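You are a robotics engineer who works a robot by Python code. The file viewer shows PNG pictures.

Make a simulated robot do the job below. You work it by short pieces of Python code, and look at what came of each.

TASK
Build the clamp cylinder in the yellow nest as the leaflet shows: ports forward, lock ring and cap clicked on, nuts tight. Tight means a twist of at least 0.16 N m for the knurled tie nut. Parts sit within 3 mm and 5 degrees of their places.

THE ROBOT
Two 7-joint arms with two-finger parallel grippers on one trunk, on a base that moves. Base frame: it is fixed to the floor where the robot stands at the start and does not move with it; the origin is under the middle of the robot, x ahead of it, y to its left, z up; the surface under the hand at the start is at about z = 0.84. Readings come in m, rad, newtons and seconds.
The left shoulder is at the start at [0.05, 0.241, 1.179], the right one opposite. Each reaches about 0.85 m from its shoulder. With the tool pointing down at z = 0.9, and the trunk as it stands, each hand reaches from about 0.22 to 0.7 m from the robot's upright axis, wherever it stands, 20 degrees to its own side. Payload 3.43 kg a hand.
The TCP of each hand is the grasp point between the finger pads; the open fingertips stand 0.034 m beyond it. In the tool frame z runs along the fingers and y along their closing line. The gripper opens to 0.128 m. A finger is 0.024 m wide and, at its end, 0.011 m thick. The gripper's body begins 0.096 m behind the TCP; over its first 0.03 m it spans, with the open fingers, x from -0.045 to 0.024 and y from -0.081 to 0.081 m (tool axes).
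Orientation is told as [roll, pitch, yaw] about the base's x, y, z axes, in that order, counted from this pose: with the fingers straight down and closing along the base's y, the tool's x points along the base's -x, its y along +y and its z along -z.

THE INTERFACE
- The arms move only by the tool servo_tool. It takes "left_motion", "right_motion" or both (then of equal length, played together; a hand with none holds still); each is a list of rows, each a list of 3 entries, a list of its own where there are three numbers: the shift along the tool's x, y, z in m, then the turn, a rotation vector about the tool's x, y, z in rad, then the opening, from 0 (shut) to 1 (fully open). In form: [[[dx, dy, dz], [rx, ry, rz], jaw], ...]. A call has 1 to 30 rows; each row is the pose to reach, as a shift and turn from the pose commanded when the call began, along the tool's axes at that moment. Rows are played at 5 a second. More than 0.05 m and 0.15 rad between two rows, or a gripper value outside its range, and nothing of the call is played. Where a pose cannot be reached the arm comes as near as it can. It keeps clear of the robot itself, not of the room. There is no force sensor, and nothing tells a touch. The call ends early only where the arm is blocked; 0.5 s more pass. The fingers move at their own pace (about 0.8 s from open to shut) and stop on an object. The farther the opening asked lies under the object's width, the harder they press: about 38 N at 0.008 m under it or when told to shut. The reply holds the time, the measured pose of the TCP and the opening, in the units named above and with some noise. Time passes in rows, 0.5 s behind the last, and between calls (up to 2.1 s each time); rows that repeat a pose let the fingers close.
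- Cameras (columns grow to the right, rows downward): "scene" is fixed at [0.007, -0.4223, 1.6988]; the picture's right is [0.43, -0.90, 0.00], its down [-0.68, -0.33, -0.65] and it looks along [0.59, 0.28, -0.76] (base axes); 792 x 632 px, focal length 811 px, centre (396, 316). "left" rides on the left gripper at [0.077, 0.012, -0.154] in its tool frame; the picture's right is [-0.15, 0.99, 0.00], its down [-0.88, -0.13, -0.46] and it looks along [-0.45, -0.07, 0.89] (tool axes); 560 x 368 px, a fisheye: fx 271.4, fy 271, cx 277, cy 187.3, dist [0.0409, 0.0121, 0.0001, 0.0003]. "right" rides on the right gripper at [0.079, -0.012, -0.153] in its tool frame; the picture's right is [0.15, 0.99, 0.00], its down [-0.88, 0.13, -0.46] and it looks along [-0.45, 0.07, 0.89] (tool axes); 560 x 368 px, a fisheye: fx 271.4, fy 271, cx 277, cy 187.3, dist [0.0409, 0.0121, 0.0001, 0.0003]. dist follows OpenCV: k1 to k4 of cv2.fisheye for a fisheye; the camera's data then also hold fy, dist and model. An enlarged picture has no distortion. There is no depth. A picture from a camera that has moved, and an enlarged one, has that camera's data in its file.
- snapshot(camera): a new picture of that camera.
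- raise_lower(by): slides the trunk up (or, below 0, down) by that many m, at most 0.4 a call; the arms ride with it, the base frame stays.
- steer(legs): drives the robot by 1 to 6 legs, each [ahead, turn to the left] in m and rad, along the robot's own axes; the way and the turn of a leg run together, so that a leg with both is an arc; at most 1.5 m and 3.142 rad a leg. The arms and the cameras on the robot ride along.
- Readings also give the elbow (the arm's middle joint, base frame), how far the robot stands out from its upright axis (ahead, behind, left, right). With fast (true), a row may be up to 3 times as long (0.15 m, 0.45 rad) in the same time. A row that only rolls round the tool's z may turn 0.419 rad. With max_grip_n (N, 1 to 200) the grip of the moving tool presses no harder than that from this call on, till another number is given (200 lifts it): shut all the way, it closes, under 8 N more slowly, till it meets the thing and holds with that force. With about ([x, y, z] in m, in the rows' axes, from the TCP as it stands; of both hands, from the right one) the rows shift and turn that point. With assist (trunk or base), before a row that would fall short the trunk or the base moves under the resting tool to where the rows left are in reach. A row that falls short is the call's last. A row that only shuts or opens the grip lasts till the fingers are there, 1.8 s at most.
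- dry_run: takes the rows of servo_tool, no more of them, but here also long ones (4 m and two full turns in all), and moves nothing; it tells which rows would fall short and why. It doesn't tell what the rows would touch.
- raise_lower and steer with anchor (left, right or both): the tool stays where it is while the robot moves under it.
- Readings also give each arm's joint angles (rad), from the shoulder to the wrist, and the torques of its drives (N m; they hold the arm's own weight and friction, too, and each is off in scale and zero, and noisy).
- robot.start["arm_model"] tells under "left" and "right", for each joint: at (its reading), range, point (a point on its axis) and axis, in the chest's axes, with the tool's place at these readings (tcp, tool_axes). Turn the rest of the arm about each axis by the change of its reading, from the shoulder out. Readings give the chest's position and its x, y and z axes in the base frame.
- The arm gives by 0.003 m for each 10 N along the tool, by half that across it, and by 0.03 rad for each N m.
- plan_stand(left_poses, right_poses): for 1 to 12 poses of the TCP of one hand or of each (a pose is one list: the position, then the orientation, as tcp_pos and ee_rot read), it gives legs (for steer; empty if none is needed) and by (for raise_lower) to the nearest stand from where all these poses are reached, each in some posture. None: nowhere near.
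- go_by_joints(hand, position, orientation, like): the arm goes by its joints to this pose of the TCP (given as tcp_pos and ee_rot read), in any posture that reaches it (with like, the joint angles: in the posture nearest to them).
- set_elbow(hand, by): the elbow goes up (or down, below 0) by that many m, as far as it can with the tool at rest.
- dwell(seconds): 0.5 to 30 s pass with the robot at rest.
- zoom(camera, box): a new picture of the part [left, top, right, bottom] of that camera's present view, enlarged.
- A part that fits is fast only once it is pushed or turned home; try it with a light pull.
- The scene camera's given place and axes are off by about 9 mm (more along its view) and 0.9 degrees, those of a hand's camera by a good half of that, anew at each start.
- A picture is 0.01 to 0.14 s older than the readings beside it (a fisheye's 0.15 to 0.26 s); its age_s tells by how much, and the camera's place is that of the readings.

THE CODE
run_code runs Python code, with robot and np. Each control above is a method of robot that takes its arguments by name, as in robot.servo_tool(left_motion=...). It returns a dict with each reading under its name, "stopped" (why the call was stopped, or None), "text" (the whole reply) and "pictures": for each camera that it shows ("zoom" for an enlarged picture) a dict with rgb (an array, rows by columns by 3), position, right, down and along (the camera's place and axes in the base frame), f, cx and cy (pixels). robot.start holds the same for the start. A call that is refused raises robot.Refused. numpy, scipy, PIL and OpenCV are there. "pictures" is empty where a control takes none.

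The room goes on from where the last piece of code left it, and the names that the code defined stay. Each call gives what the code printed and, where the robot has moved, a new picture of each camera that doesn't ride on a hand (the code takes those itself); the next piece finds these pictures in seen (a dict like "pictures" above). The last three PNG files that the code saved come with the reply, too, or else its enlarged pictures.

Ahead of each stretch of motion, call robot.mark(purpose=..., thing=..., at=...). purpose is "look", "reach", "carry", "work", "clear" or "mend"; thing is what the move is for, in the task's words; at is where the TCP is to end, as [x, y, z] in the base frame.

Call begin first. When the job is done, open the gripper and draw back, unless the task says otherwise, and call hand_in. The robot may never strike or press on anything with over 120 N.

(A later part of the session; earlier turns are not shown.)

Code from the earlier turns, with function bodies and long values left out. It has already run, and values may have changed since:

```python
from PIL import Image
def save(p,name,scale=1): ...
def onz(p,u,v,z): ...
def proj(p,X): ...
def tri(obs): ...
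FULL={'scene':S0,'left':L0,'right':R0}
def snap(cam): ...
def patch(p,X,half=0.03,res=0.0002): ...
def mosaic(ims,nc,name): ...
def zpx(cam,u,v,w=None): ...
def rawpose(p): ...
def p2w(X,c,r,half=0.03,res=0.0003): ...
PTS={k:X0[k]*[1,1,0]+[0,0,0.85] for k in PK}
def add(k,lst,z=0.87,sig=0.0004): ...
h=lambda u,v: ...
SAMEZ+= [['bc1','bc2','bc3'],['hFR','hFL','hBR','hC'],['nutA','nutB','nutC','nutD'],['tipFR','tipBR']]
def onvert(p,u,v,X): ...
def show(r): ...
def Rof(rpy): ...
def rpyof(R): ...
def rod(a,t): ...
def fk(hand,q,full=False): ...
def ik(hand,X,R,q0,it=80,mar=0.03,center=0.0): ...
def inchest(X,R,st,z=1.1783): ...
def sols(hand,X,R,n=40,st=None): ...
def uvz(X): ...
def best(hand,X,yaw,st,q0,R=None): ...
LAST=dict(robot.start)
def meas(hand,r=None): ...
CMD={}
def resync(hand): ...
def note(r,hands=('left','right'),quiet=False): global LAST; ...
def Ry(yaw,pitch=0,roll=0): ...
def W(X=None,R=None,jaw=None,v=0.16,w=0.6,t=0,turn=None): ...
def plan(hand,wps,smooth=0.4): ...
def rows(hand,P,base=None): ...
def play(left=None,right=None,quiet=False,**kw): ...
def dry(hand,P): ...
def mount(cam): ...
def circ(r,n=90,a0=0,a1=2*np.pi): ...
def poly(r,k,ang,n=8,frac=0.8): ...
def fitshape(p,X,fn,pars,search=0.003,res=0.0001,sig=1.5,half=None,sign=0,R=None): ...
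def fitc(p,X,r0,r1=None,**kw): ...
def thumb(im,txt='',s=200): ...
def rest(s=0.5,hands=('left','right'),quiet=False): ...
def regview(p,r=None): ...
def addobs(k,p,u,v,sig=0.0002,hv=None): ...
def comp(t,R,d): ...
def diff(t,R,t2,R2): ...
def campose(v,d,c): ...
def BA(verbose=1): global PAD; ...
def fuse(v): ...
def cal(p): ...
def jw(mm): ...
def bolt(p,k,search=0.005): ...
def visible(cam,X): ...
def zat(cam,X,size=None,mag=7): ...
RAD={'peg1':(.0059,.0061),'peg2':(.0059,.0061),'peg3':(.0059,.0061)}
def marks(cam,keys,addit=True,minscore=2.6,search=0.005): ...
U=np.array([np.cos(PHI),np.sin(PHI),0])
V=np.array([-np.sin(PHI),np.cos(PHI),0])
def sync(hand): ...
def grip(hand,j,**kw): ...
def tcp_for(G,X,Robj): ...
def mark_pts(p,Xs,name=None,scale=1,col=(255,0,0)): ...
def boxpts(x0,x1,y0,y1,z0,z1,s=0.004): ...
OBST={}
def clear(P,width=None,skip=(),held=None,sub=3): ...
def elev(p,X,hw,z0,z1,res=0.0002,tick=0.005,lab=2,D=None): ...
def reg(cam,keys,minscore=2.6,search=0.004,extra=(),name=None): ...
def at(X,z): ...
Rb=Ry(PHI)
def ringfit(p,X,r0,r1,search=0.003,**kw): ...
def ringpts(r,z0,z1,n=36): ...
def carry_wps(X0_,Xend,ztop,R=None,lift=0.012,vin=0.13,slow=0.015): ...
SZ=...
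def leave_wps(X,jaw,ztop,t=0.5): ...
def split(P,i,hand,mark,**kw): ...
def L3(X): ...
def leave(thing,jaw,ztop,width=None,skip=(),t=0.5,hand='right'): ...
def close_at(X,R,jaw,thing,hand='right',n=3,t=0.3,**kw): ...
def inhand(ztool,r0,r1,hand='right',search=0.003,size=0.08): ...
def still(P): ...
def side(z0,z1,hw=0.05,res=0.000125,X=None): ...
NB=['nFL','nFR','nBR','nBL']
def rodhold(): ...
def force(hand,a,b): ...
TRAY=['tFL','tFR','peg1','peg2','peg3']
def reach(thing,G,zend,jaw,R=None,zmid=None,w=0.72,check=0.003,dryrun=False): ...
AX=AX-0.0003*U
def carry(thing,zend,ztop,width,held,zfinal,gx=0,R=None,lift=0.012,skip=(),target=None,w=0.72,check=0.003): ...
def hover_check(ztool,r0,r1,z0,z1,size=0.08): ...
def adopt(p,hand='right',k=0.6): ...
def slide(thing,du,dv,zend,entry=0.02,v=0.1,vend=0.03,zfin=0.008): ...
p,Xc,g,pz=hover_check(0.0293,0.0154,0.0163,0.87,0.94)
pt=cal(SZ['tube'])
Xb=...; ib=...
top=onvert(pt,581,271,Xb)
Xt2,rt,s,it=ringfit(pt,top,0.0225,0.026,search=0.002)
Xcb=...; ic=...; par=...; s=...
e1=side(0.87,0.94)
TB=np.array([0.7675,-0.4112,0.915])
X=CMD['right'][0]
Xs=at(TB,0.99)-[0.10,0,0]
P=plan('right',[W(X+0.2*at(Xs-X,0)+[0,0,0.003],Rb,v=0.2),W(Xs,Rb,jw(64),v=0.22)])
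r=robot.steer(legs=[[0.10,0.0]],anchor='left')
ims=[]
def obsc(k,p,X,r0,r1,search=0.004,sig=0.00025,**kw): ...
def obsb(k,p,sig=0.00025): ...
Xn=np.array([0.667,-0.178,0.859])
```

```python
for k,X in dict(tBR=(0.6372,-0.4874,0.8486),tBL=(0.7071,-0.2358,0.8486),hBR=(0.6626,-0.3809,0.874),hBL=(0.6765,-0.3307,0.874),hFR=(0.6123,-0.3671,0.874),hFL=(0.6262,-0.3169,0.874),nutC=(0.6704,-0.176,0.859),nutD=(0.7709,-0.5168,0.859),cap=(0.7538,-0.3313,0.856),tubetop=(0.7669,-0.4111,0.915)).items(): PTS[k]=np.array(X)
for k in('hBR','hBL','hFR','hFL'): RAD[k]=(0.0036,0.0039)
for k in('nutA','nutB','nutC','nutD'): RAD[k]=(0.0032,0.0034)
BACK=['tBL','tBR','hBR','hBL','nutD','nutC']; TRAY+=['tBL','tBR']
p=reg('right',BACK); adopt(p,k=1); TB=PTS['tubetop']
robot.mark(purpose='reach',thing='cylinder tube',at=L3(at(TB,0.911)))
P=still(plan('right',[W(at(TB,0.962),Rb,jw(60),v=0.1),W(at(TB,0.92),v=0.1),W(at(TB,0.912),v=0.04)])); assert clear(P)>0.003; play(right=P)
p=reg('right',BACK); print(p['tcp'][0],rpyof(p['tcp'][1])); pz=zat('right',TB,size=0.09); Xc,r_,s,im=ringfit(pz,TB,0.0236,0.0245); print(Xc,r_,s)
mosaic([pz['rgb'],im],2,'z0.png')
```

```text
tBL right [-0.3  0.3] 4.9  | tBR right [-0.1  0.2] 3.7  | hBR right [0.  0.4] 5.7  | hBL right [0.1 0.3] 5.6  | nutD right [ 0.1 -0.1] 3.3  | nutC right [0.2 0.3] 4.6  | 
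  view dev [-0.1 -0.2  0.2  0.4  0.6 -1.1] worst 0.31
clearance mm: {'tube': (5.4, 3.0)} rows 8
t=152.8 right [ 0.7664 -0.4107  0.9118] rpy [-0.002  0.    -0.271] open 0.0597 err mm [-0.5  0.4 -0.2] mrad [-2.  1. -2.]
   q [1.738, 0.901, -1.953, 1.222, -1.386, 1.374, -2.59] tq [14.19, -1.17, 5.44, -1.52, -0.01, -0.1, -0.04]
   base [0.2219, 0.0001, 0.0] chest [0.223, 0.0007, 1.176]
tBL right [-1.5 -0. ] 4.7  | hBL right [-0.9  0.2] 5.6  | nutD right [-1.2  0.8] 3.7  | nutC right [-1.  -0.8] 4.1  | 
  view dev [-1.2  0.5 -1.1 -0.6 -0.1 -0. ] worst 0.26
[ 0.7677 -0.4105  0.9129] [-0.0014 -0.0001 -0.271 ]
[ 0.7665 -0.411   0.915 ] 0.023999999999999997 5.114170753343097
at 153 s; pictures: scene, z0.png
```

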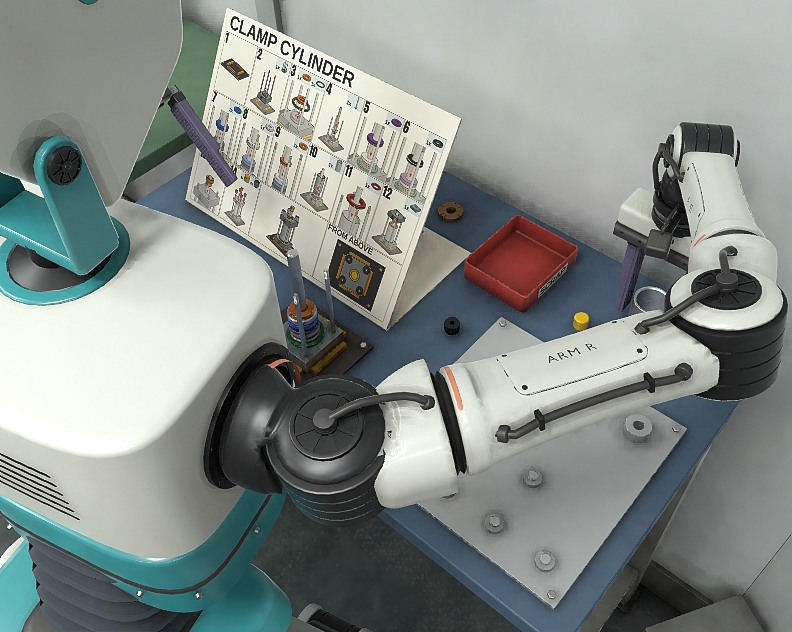

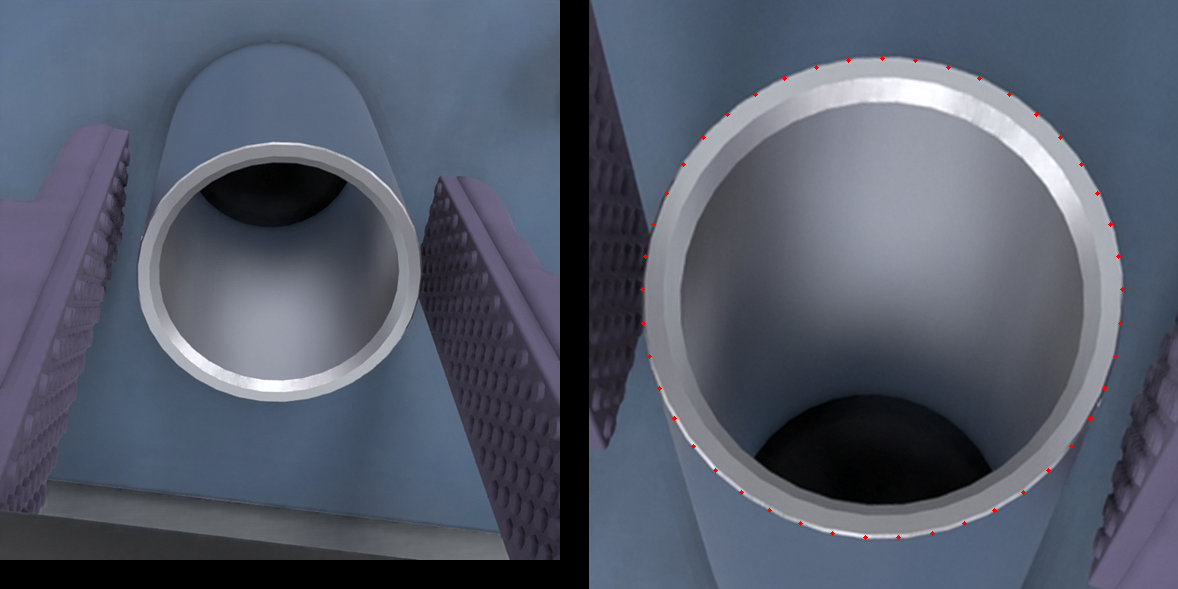

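```python
adopt(p,k=1)
close_at(at(Xc,0.911),Rb,jw(53),'cylinder tube')
Xc,g,pz,im=inhand(-0.004,0.0236,0.0245,size=0.09); assert 0.045<LAST['right_opening']<0.050
del OBST['tube']
held=ringpts(0.024,-0.004,0.071)
X=CMD['right'][0]; Xe=at(AX,0.994)-Rb@[g[0],0,0]; n=at(Xe-X,0); n/=np.linalg.norm(n)
robot.mark(purpose='carry',thing='cylinder tube',at=L3(at(Xe,0.942)))
P=still(plan('right',[W(X+[0,0,0.012],v=0.05),W(X+[0,0,0.07],v=0.16),W(at(Xe-n*0.10,1.112),Rb,v=0.22),W(at(Xe-n*0.005,1.114),v=0.16),W(at(Xe,1.10),v=0.06),W(at(Xe,1.008),v=0.11),W(Xe,v=0.04)]))
assert clear(P,0.048,held=held)>0.004; dry('right',P)
play(right=P)
p,Xc,g,pz=hover_check(-0.004,0.0236,0.0245,0.89,0.96,size=0.11)
Image.fromarray(side(0.89,1.01,res=0.00015)).save('z1.png')
```

```text
t=154.1 right [ 0.7658 -0.4118  0.9114] rpy [-0.003  0.    -0.265] open 0.0473 err mm [-0.7 -0.8  0.4] mrad [-3.  1.  4.]
   q [1.737, 0.904, -1.953, 1.225, -1.388, 1.372, -2.594] tq [13.0, -1.62, 4.79, -1.47, 0.08, -0.04, -0.03]
   base [0.2219, 0.0001, 0.0] chest [0.2229, 0.0008, 1.1761]
held [ 0.7663 -0.412   0.9159] r 0.0241 score 5.0 in tool mm [-0.2 -0.2 -4. ]
clearance mm: {'tie-1-1': (9.6, 18.0), 'tie-1+1': (9.7, 18.0), 'tie+1-1': (10.3, 18.0), 'tie+1+1': (10.4, 18.0), 'rod': (16.4, 16.3), 'table': (2.5, 0.0)} rows 25
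every row is in reach
t=159.4 right [ 0.5638 -0.0099  0.9941] rpy [-0.001 -0.002 -0.268] open 0.0473 err mm [-2.4 -0.2  0.1] mrad [-1. -2.  1.]
   q [2.044, 0.246, -1.85, 1.948, -1.187, 1.276, -1.297] tq [12.02, 1.69, 5.54, -2.77, 0.07, -0.08, -0.06]
   base [0.2219, 0.0001, 0.0] chest [0.2231, 0.0006, 1.1755]
nFL right [0.1 0.2] 4.6  | nFR right [ 0.  -0.5] 4.1  | nBR right [-0.  -0.4] 4.1  | nBL right [-3.4  0.2] 1.3 skip | 
  view dev [-0.4  0.5  0.3  0.5  0.4 -1. ] worst 0.29
tcp [ 0.5643 -0.0095  0.9938] [-0.0015 -0.0016 -0.267 ]
held [ 0.5645 -0.0096  0.9978] r 0.0241 score 4.6 in tool mm [-0.2 -0.1 -4. ]
off uv [-1.8 -0.4]
nFL left [-0.1 -1.8] 3.5  | nFR left [-0.4 -2.3] 2.9  | nBR left [-0.3 -2.6] 2.8  | nBL left [ 0.1 -2.1] 3.5  | 
  view dev [ 1.3 -1.2 -0.2 -0.2 -0.7  0. ] worst 0.14
at 159 s; pictures: scene, z0.png, z1.png
```

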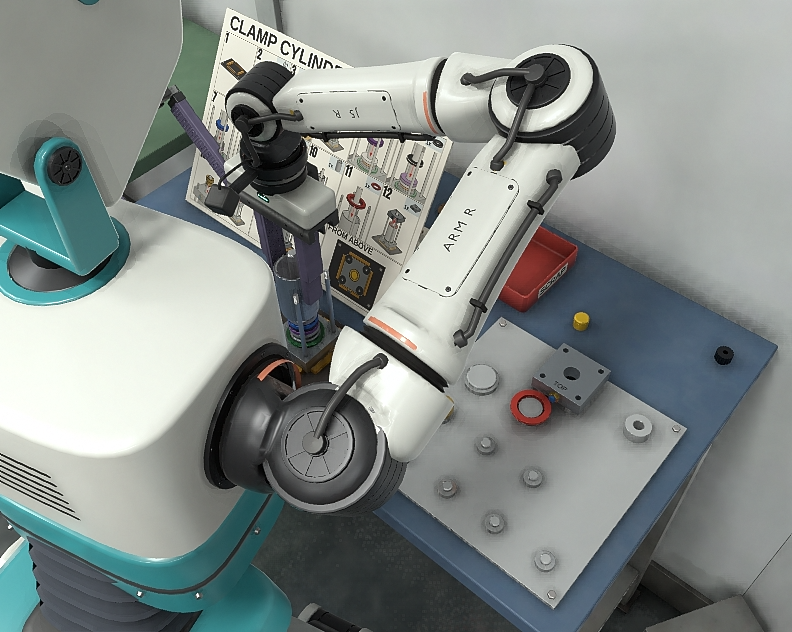

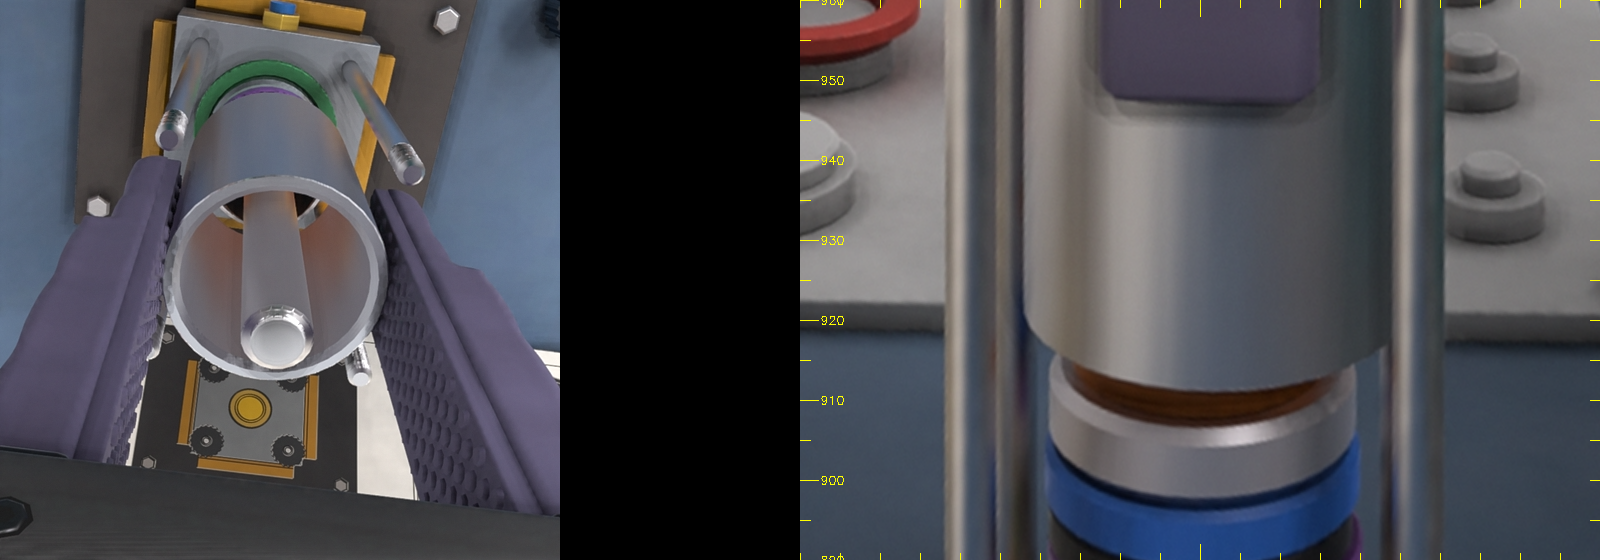

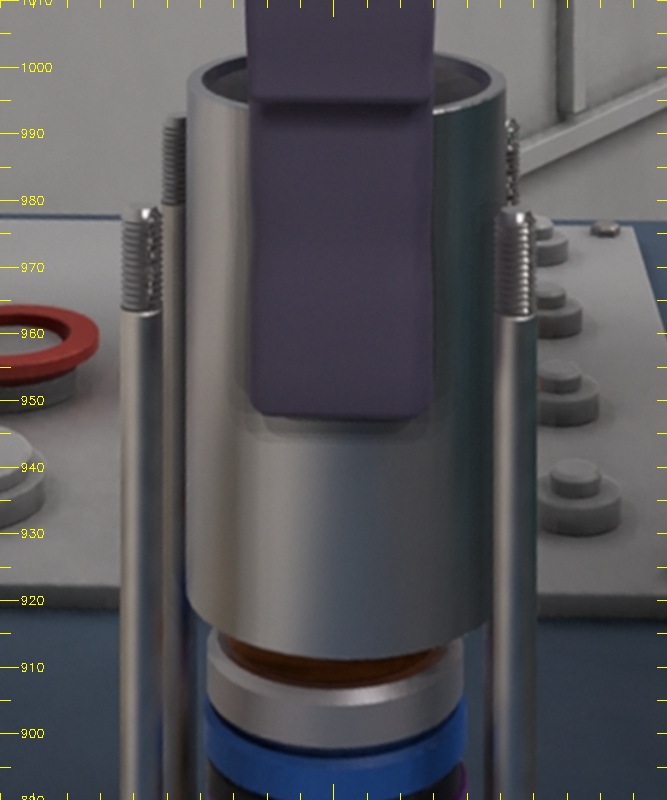

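```python
adopt(p,k=1); A_free=LAST; X1=CMD['right'][0]+0.00165*U+0.0004*V; zb=X1[2]-0.9225
robot.mark(purpose='carry',thing='cylinder tube',at=L3(at(X1,0.8712+zb)))
for i,z in enumerate((0.900,0.8705)):
    wp=([W(X1-[0,0,0.002],t=0.3)] if i==0 else [])+[W(at(X1,z+zb),v=0.022)]
    play(right=plan('right',wp,smooth=0.2)); f=force('right',A_free,LAST); print('force',np.round(f,1))
    if f[2]<-12 or meas('right')[0][2]-CMD['right'][0][2]>0.004: break
p,Xc,g,pz=hover_check(-0.004,0.0236,0.0245,0.85,0.92,size=0.11)
Image.fromarray(side(0.85,0.97,res=0.00015)).save('z1.png')
```

```text
t=161.3 right [ 0.5664 -0.0102  0.9701] rpy [-0.001  0.    -0.268] open 0.0469 err mm [ 0.4 -0.7 -1.2] mrad [ 1.  1. -1.]
   q [2.004, 0.236, -1.885, 1.953, -1.237, 1.241, -1.283] tq [12.38, 0.97, 5.47, -2.37, -0.03, -0.15, -0.02]
   base [0.2219, 0.0001, 0.0] chest [0.2231, 0.0007, 1.1755]
force [ 0.   0.4 -0.3]
t=163.2 right [ 0.566  -0.0104  0.9427] rpy [-0.001 -0.002 -0.268] open 0.0469 err mm [-0.  -0.9  0.9] mrad [ 0. -0. -1.]
   q [1.955, 0.22, -1.929, 1.958, -1.304, 1.196, -1.258] tq [10.39, 0.02, 4.26, -2.28, -0.07, -0.24, -0.08]
   base [0.2219, 0.0, 0.0] chest [0.2228, 0.0006, 1.1757]
force [ 0.1  1.1 -6.4]
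nFL right [-0.4  0.4] 4.6  | nFR right [-0.2  0. ] 4.2  | nBR right [-1.7 -0.5] 1.5 skip | nBL right [ 2.  -2.5] 1.3 skip | 
  view dev [-0.1  0.5 -0.2  0.8  0.7 -0.6] worst 0.12
tcp [ 0.5662 -0.0099  0.9429] [-0.0018 -0.0013 -0.2674]
held [ 0.5664 -0.0101  0.9469] r 0.0241 score 3.4 in tool mm [-0.2 -0.1 -4. ]
off uv [ 0.2 -0.3]
nFL left [-0.4 -2.2] 3.4  | nFR left [-0.8 -2.6] 2.9  | nBR left [-0.6 -2.9] 2.9  | nBL left [-0.2 -2.3] 3.4  | 
  view dev [ 1.5 -1.  -0.2 -0.4 -0.6  0.3] worst 0.15
at 163 s; pictures: scene, z0.png, z1.png
```

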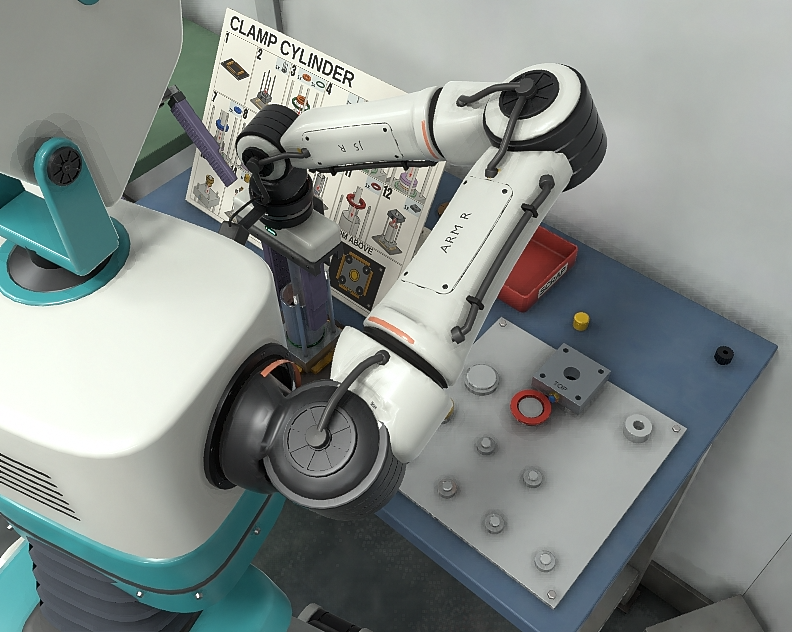

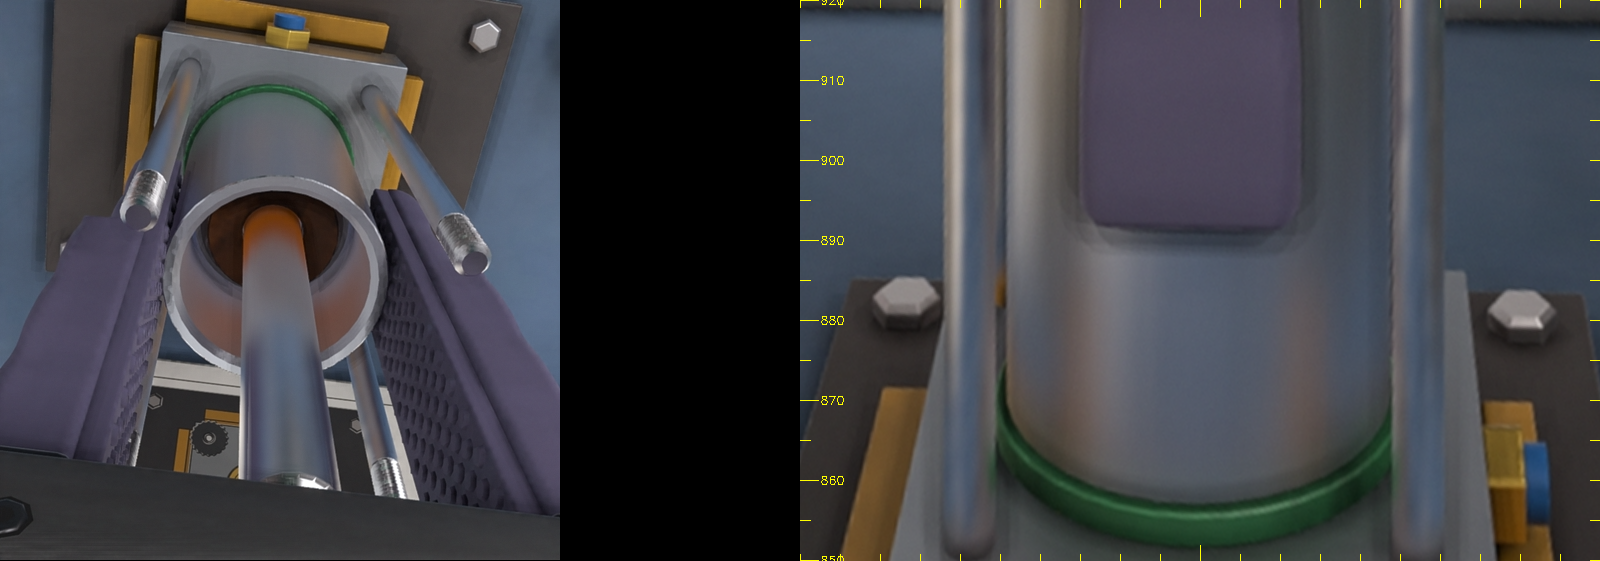

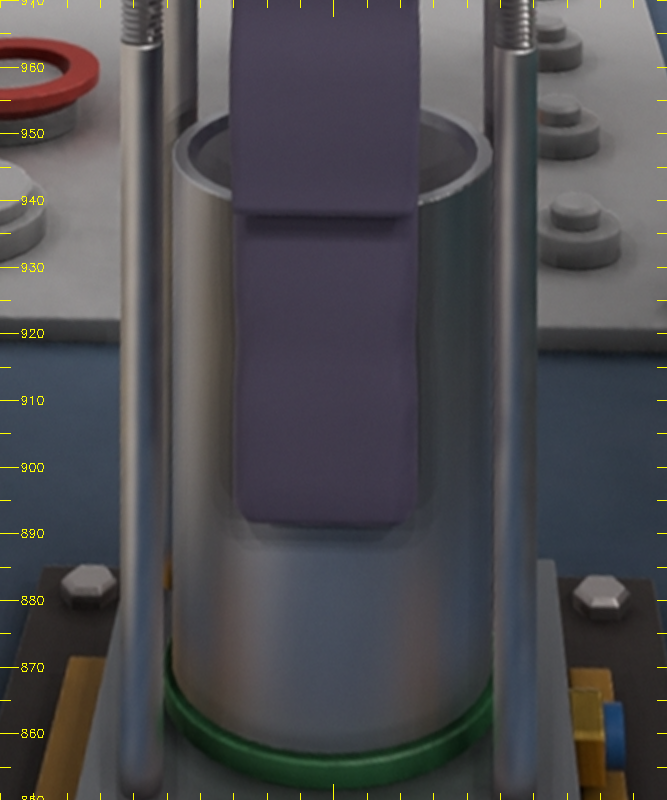

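```python
leave('cylinder tube',jw(57),1.068,skip=('rod',))
OBST['tube']=(AX[0],AX[1],0.024,0.947)
reg('left',NB,minscore=2.4); e1=side(0.90,0.97); snap('right'); i1=zat('right',at(AX,0.93),size=0.1)['rgb']
G=PTS['red']; e2=elev(zat('left',G,mag=8),G,0.04,0.835,0.885,res=0.0001)
del OBST['head']
reach('red seal ring',G,0.897,jw(60))
TR2=['tFL','peg1','peg2','peg3','hFL','hFR','hBL','hBR','tBL']
p=reg('right',TR2,minscore=2.8); print(p['tcp'][0],rpyof(p['tcp'][1])); pz=zat('right',G,size=0.09); Xc,r_,s,im=ringfit(pz,at(G,0.859),0.0243,0.0255); print(Xc,r_,s)
mosaic([i1,e1,pz['rgb'],e2],2,'z0.png'); save(pz,'z1.png',2)
```

```text
clearance mm: {'tie-1-1': (10.2, 3.0), 'tie-1+1': (10.4, 1.7), 'tie+1-1': (11.8, 2.3), 'tie+1+1': (11.5, 2.3)} rows 10
t=165.9 right [ 0.5661 -0.0108  1.0665] rpy [-0.001 -0.002 -0.268] open 0.0567 err mm [ 0.1 -1.3 -1.5] mrad [ 0. -0. -1.]
   q [2.142, 0.274, -1.733, 1.869, -1.042, 1.428, -1.365] tq [11.83, 1.81, 5.08, -3.29, 0.02, -0.08, -0.03]
   base [0.2219, 0.0001, 0.0] chest [0.223, 0.0007, 1.1757]
nFL left [-0.3 -1.8] 3.6  | nFR left [-0.6 -2.3] 2.8  | nBR left [-0.4 -2.6] 2.6  | nBL left [-0.1 -2.1] 3.6  | 
  view dev [ 1.3 -1.  -0.2 -0.2 -0.7  0.1] worst 0.13
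clearance mm: {'rod': (15.0, 1.3), 'table': (23.0, 13.0)} rows 15
t=168.9 right [ 0.5843 -0.3186  0.8958] rpy [ 0.002  0.003 -0.267] open 0.0599 err mm [-1.  -1.7 -1.2] mrad [3. 2. 2.]
   q [1.871, 1.251, -2.077, 2.152, -1.609, 1.335, -1.997] tq [8.68, -2.86, 5.21, -0.48, 0.0, -0.11, -0.03]
   base [0.2219, 0.0001, 0.0] chest [0.2239, 0.0008, 1.1767]
peg3 right [ 0.1 -0.1] 3.3  | hFL right [-0.8 -0.3] 4.3  | hFR right [1.5 0.2] 1.2 skip | hBL right [-1.6  1.4] 0.4 skip | hBR right [ 3.9 -0.2] 0.4 skip | tBL right [-3.7  0.2] 0.9 skip | 
  view dev [-0.5  0.7 -0.4 -0.4 -0.2 -0.4] worst 0.2
[ 0.585  -0.3181  0.8962] [ 0.0024  0.0028 -0.2666]
[ 0.5861 -0.3172  0.859 ] 0.025099999999999994 3.085880835387425
at 169 s; pictures: scene, z0.png, z1.png
```

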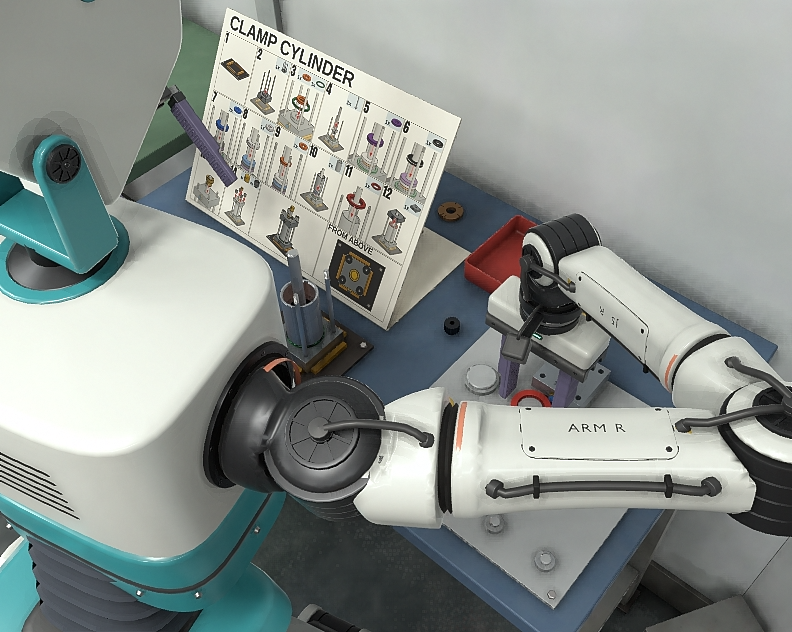

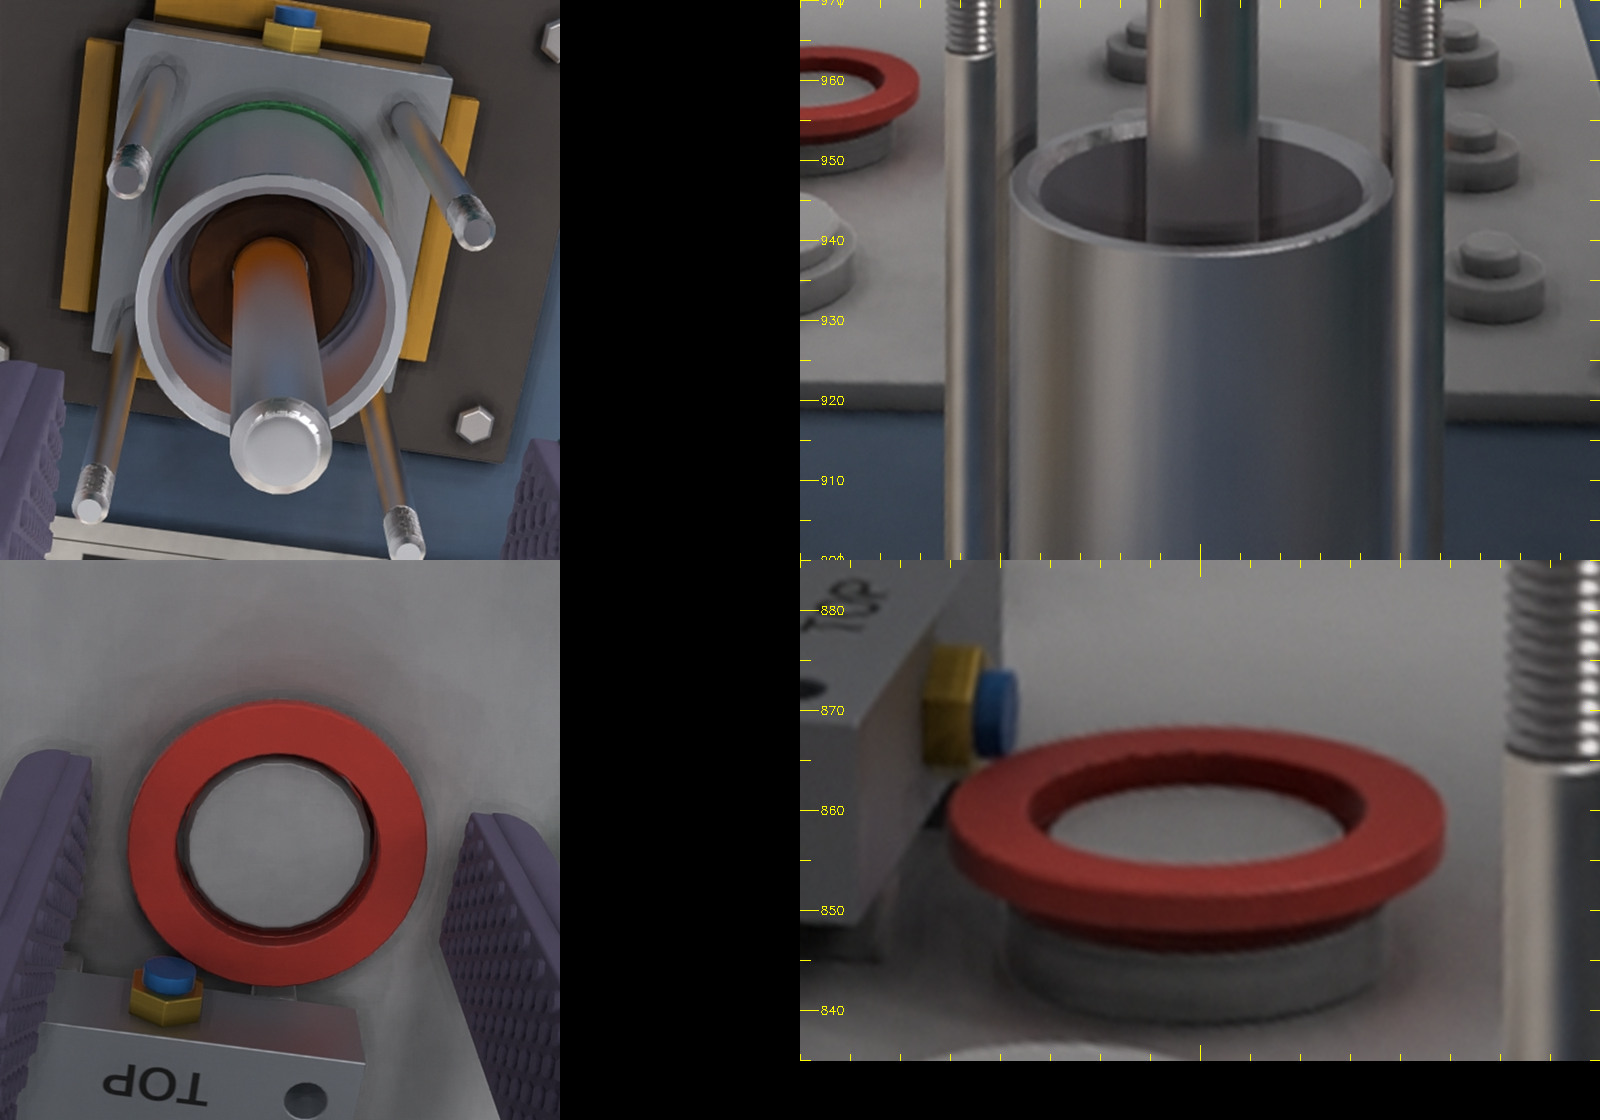

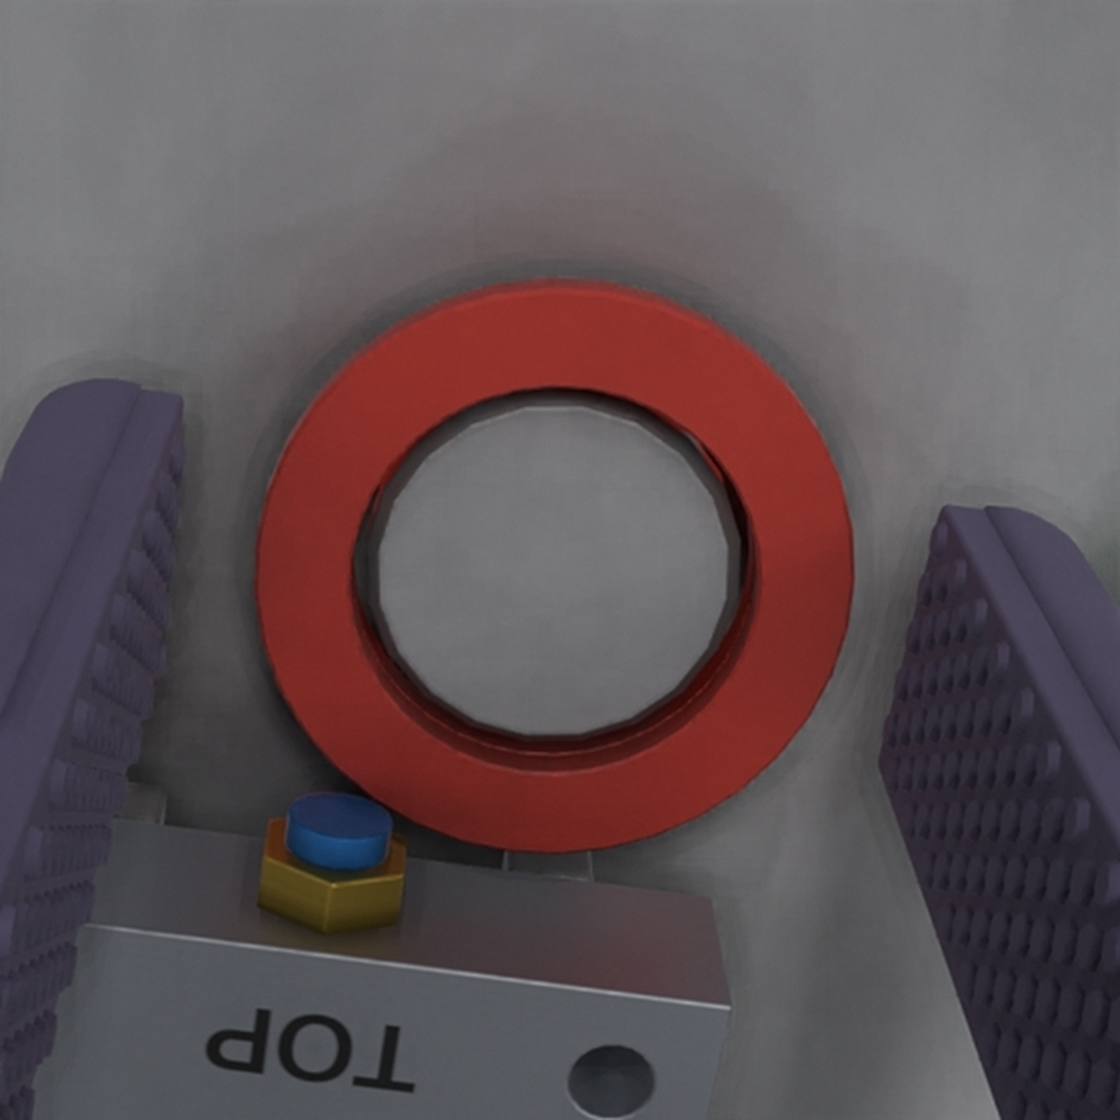

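```python
adopt(p,k=1); Xc,r_,s,im=ringfit(pz,at(G,0.860),0.0243,0.0255); away=-0.88*U+0.46*V
close_at(at(Xc,0.8895)+0.0006*away,Rb,jw(55),'red seal ring')
Xc,g,pz,im=inhand(0.0295,0.0243,0.0255,size=0.09); assert 0.046<LAST['right_opening']<0.052
held=np.vstack([ringpts(0.025,0.0295,0.034),ringpts(0.020,0.034,0.037)])
X=CMD['right'][0]; Xe=at(AX,0.989)-Rb@[g[0],0,0]; n=at(Xe-X,0); n/=np.linalg.norm(n)
robot.mark(purpose='carry',thing='red seal ring',at=L3(at(Xe,0.980)))
P=still(plan('right',[W(X+0.0007*away+[0,0,0.0015],t=0.25),W(X+0.0012*away+[0,0,0.004],t=0.25),W(X+0.005*away+[0,0,0.009],t=0.3),W(X+0.01*away+[0,0,0.05],v=0.14),W(at(Xe-n*0.09,1.075),Rb,v=0.22),W(at(Xe-n*0.005,1.078),v=0.16),W(at(Xe,1.066),v=0.06),W(at(Xe,1.002),v=0.11),W(Xe,v=0.04)],smooth=0.3))
assert clear(P,0.05,held=held)>0.003
play(right=P)
p,Xc,g,pz=hover_check(0.0295,0.0243,0.0255,0.92,0.99,size=0.1)
snap('scene'); save(zat('scene',[0.645,-0.348,0.87],size=0.15),'z1.png')
```

```text
t=170.8 right [ 0.5855 -0.3166  0.8893] rpy [-0.002 -0.002 -0.275] open 0.0488 err mm [ 0.2  0.2 -0.2] mrad [-2. -1. -6.]
   q [1.855, 1.243, -2.08, 2.15, -1.628, 1.321, -1.974] tq [8.69, -2.04, 5.28, -0.33, 0.04, -0.07, -0.05]
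   base [0.2219, 0.0001, 0.0] chest [0.224, 0.0008, 1.1767]
held [ 0.586  -0.3171  0.8598] r 0.025 score 3.0 in tool mm [-0.5 -0.1 29.5]
clearance mm: {'tie-1-1': (8.4, 17.7), 'tie-1+1': (8.5, 17.7), 'tie+1-1': (9.5, 17.7), 'tie+1+1': (9.6, 17.7), 'rod': (12.5, 15.7), 'tube': (5.0, 21.0), 'table': (12.9, 0.0)} rows 23
t=175.5 right [ 0.5678 -0.0097  0.9887] rpy [-0.002 -0.001 -0.275] open 0.0488 err mm [ 1.9 -0.1 -0.3] mrad [-2. -0. -6.]
   q [2.021, 0.244, -1.847, 1.936, -1.206, 1.283, -1.29] tq [11.64, 0.65, 4.99, -2.33, -0.05, -0.17, 0.0]
   base [0.2219, 0.0001, 0.0] chest [0.2226, 0.0009, 1.1761]
nFL right [-0.1 -0.7] 4.6  | nFR right [ 0.2 -0.9] 4.2  | nBR right [-0.  -0.7] 4.1  | nBL right [-1.1  1.2] 1.1 skip | 
  view dev [ 0.3  1.2 -0.5 -0.8  0.3  1. ] worst 0.18
tcp [ 0.5679 -0.0085  0.9892] [-0.0012 -0.0007 -0.276 ]
held [ 0.5679 -0.0088  0.9597] r 0.0252 score 2.7 in tool mm [-0.1 -0.3 29.5]
off uv [1.2 1.3]
nFL left [-0.2 -1.8] 3.5  | nFR left [-0.5 -2.4] 2.8  | nBR left [-0.4 -2.7] 2.8  | nBL left [-0.  -2.1] 3.4  | 
  view dev [ 1.3 -1.1 -0.2 -0.2 -0.7  0.1] worst 0.14
at 176 s; pictures: scene, z0.png, z1.png
```

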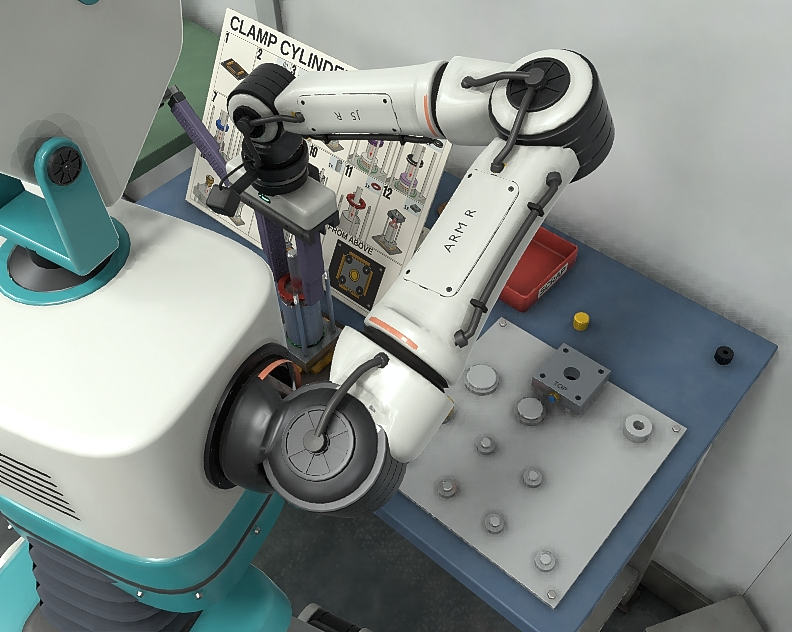

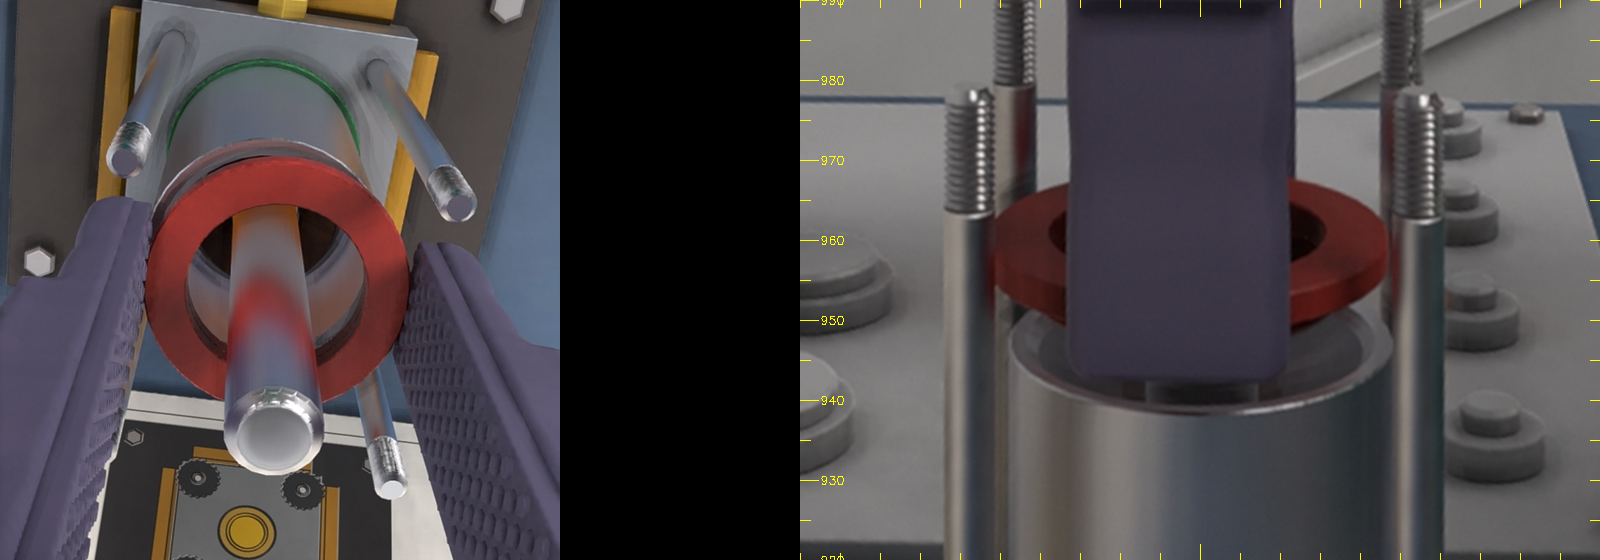

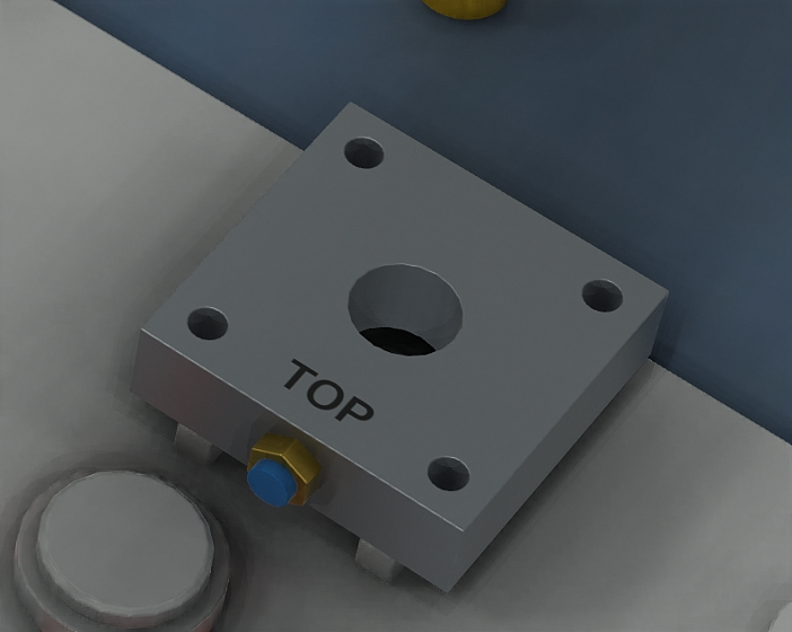

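```python
adopt(p,k=1); X=CMD['right'][0]; X1=X-0.0016*U-0.0014*V; A_free=LAST
robot.mark(purpose='carry',thing='red seal ring',at=L3(X1-[0,0,0.009]))
play(right=still(plan('right',[W(X1-[0,0,0.002],t=0.35),W(X1-[0,0,0.0094],v=0.015)],smooth=0.2))); print('force',np.round(force('right',A_free,LAST),1))
p,Xc,g,pz=hover_check(0.0295,0.0243,0.0255,0.92,0.99,size=0.1)
```

```text
t=177.0 right [ 0.5649 -0.0094  0.9804] rpy [-0.004 -0.002 -0.275] open 0.0488 err mm [-1.1  0.   0.6] mrad [-3. -0.  1.]
   q [2.021, 0.237, -1.871, 1.951, -1.216, 1.255, -1.279] tq [10.82, 0.64, 4.58, -2.58, 0.07, -0.22, -0.11]
   base [0.2219, 0.0, 0.0] chest [0.2224, 0.0008, 1.176]
force [-0.2  0.2 -1.8]
nFL right [-0.1 -0.1] 4.7  | nFR right [-0.1 -0.9] 4.2  | nBR right [-0.2 -0.8] 1.9 skip | nBL right [-1.   1.1] 1.1 skip | 
  view dev [-0.2  0.1 -0.1 -0.9 -0.2  1.2] worst 0.32
tcp [ 0.5651 -0.0093  0.9805] [-0.0031 -0.0022 -0.2762]
held [ 0.5655 -0.0097  0.951 ] r 0.0251 score 2.5 in tool mm [-0.4 -0.2 29.5]
off uv [-0.8 -0.2]
nFL left [-0.4 -2.1] 3.4  | nFR left [-0.8 -2.5] 2.7  | nBR left [-0.6 -2.8] 2.7  | nBL left [-0.2 -2.3] 3.3  | 
  view dev [ 1.5 -0.9 -0.2 -0.4 -0.7  0.3] worst 0.14
at 177 s; pictures: scene, z0.png
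```

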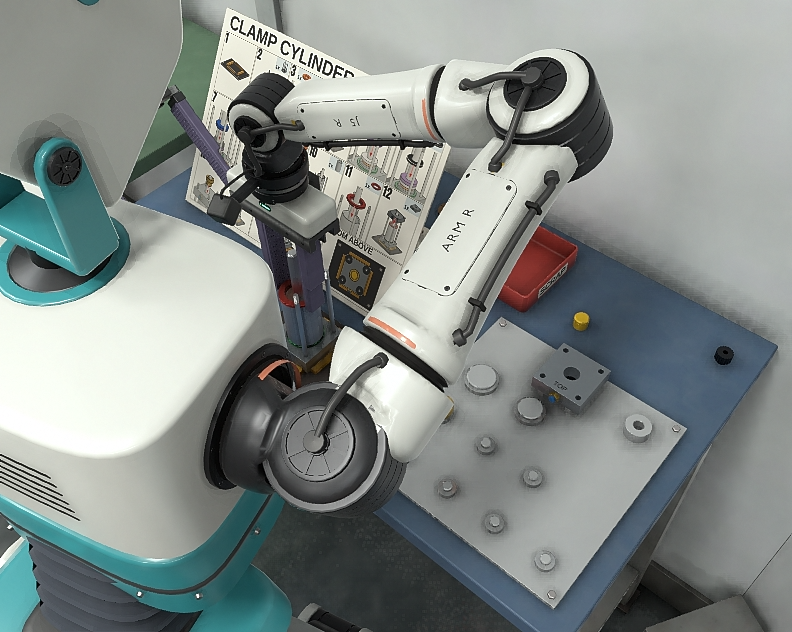

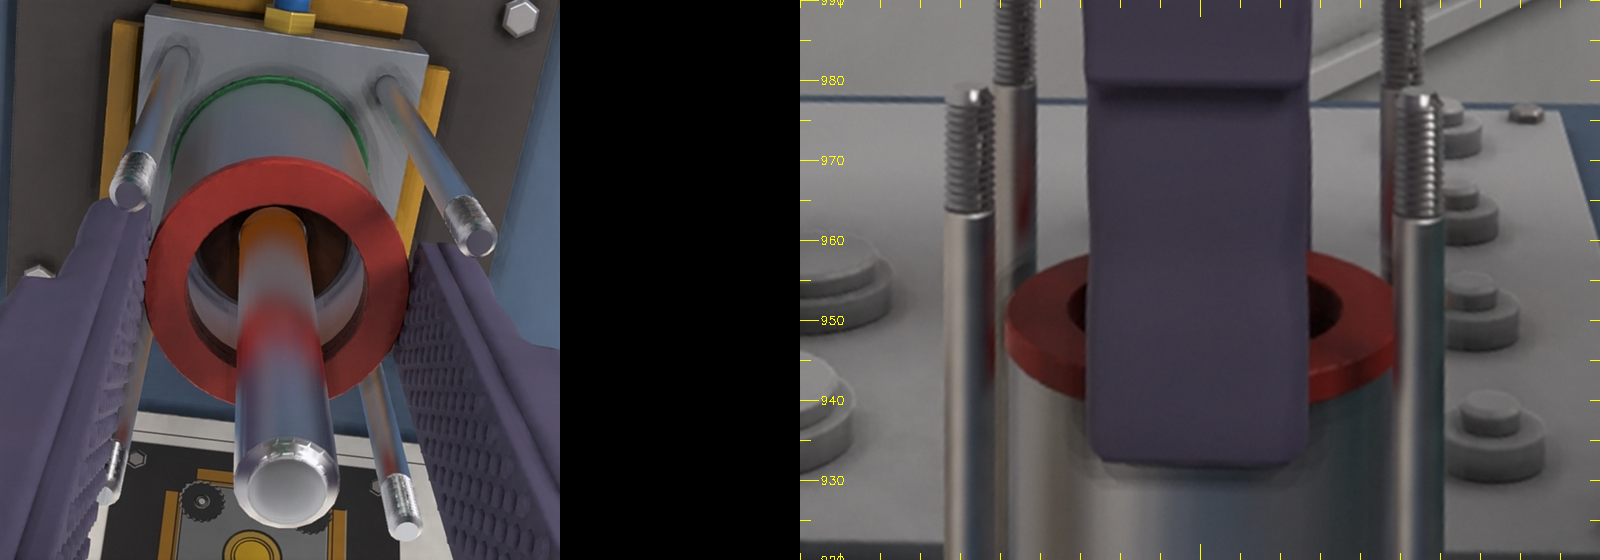

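```python
leave('red seal ring',jw(58),1.068,skip=('rod','tube'))
OBST['tube']=(AX[0],AX[1],0.025,0.951)
reg('left',NB,minscore=2.4); e1=side(0.92,0.99); snap('right'); i1=zat('right',at(AX,0.94),size=0.1)['rgb']
HC=(PTS['hFL']+PTS['hFR']+PTS['hBL']+PTS['hBR'])/4
reach('head block',HC,0.892,jw(84))
p=reg('right',['hFL','hFR','hBL','hBR','tBL','tBR','peg3'],minscore=2.8,name='m0.png'); print(p['tcp'][0],rpyof(p['tcp'][1]),HC); pz=zat('right',HC,size=0.13)
mosaic([i1,e1,pz['rgb']],2,'z0.png')
```

```text
clearance mm: {'tie-1-1': (9.9, 2.7), 'tie-1+1': (10.6, 1.0), 'tie+1-1': (12.1, 2.0), 'tie+1+1': (11.4, 2.0)} rows 8
t=179.1 right [ 0.5653 -0.0109  1.0678] rpy [-0.003 -0.004 -0.274] open 0.0579 err mm [-0.7 -1.5 -0.2] mrad [-3. -3.  2.]
   q [2.147, 0.272, -1.735, 1.874, -1.04, 1.424, -1.354] tq [11.89, 0.88, 5.26, -3.83, 0.11, 0.0, -0.03]
   base [0.2219, 0.0001, 0.0] chest [0.2227, 0.0008, 1.1758]
nFL left [-0.  -1.8] 3.5  | nFR left [-0.3 -2.3] 3.0  | nBR left [-0.2 -2.5] 2.7  | nBL left [ 0.1 -2.1] 3.4  | 
  view dev [ 1.2 -1.2 -0.2 -0.  -0.8  0.1] worst 0.12
clearance mm: {'rod': (15.4, 0.7), 'table': (18.0, 14.0)} rows 16
t=182.7 right [ 0.6443 -0.3495  0.8911] rpy [ 0.001  0.004 -0.263] open 0.0841 err mm [-0.1 -0.6 -0.9] mrad [2. 4. 6.]
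   q [1.836, 1.161, -2.065, 1.885, -1.543, 1.304, -2.187] tq [10.94, -2.01, 5.74, -0.64, 0.05, -0.05, -0.05]
   base [0.2219, 0.0001, 0.0] chest [0.223, -0.0007, 1.179]
hFL right [-0.3  0. ] 4.0  | hFR right [-0.2  0.1] 4.1  | hBL right [-0.3 -0. ] 4.1  | hBR right [-0.3 -0. ] 3.9  | tBL right [0.1 0. ] 3.1  | tBR right [ 0.2 -0.4] 2.9  | 
  view dev [0.1 0.2 0.3 0.  0.4 0.2] worst 0.24
[ 0.6443 -0.3493  0.8908] [ 0.001   0.0044 -0.2632] [ 0.6444 -0.3489  0.874 ]
at 183 s; pictures: scene, m0.png, z0.png
```

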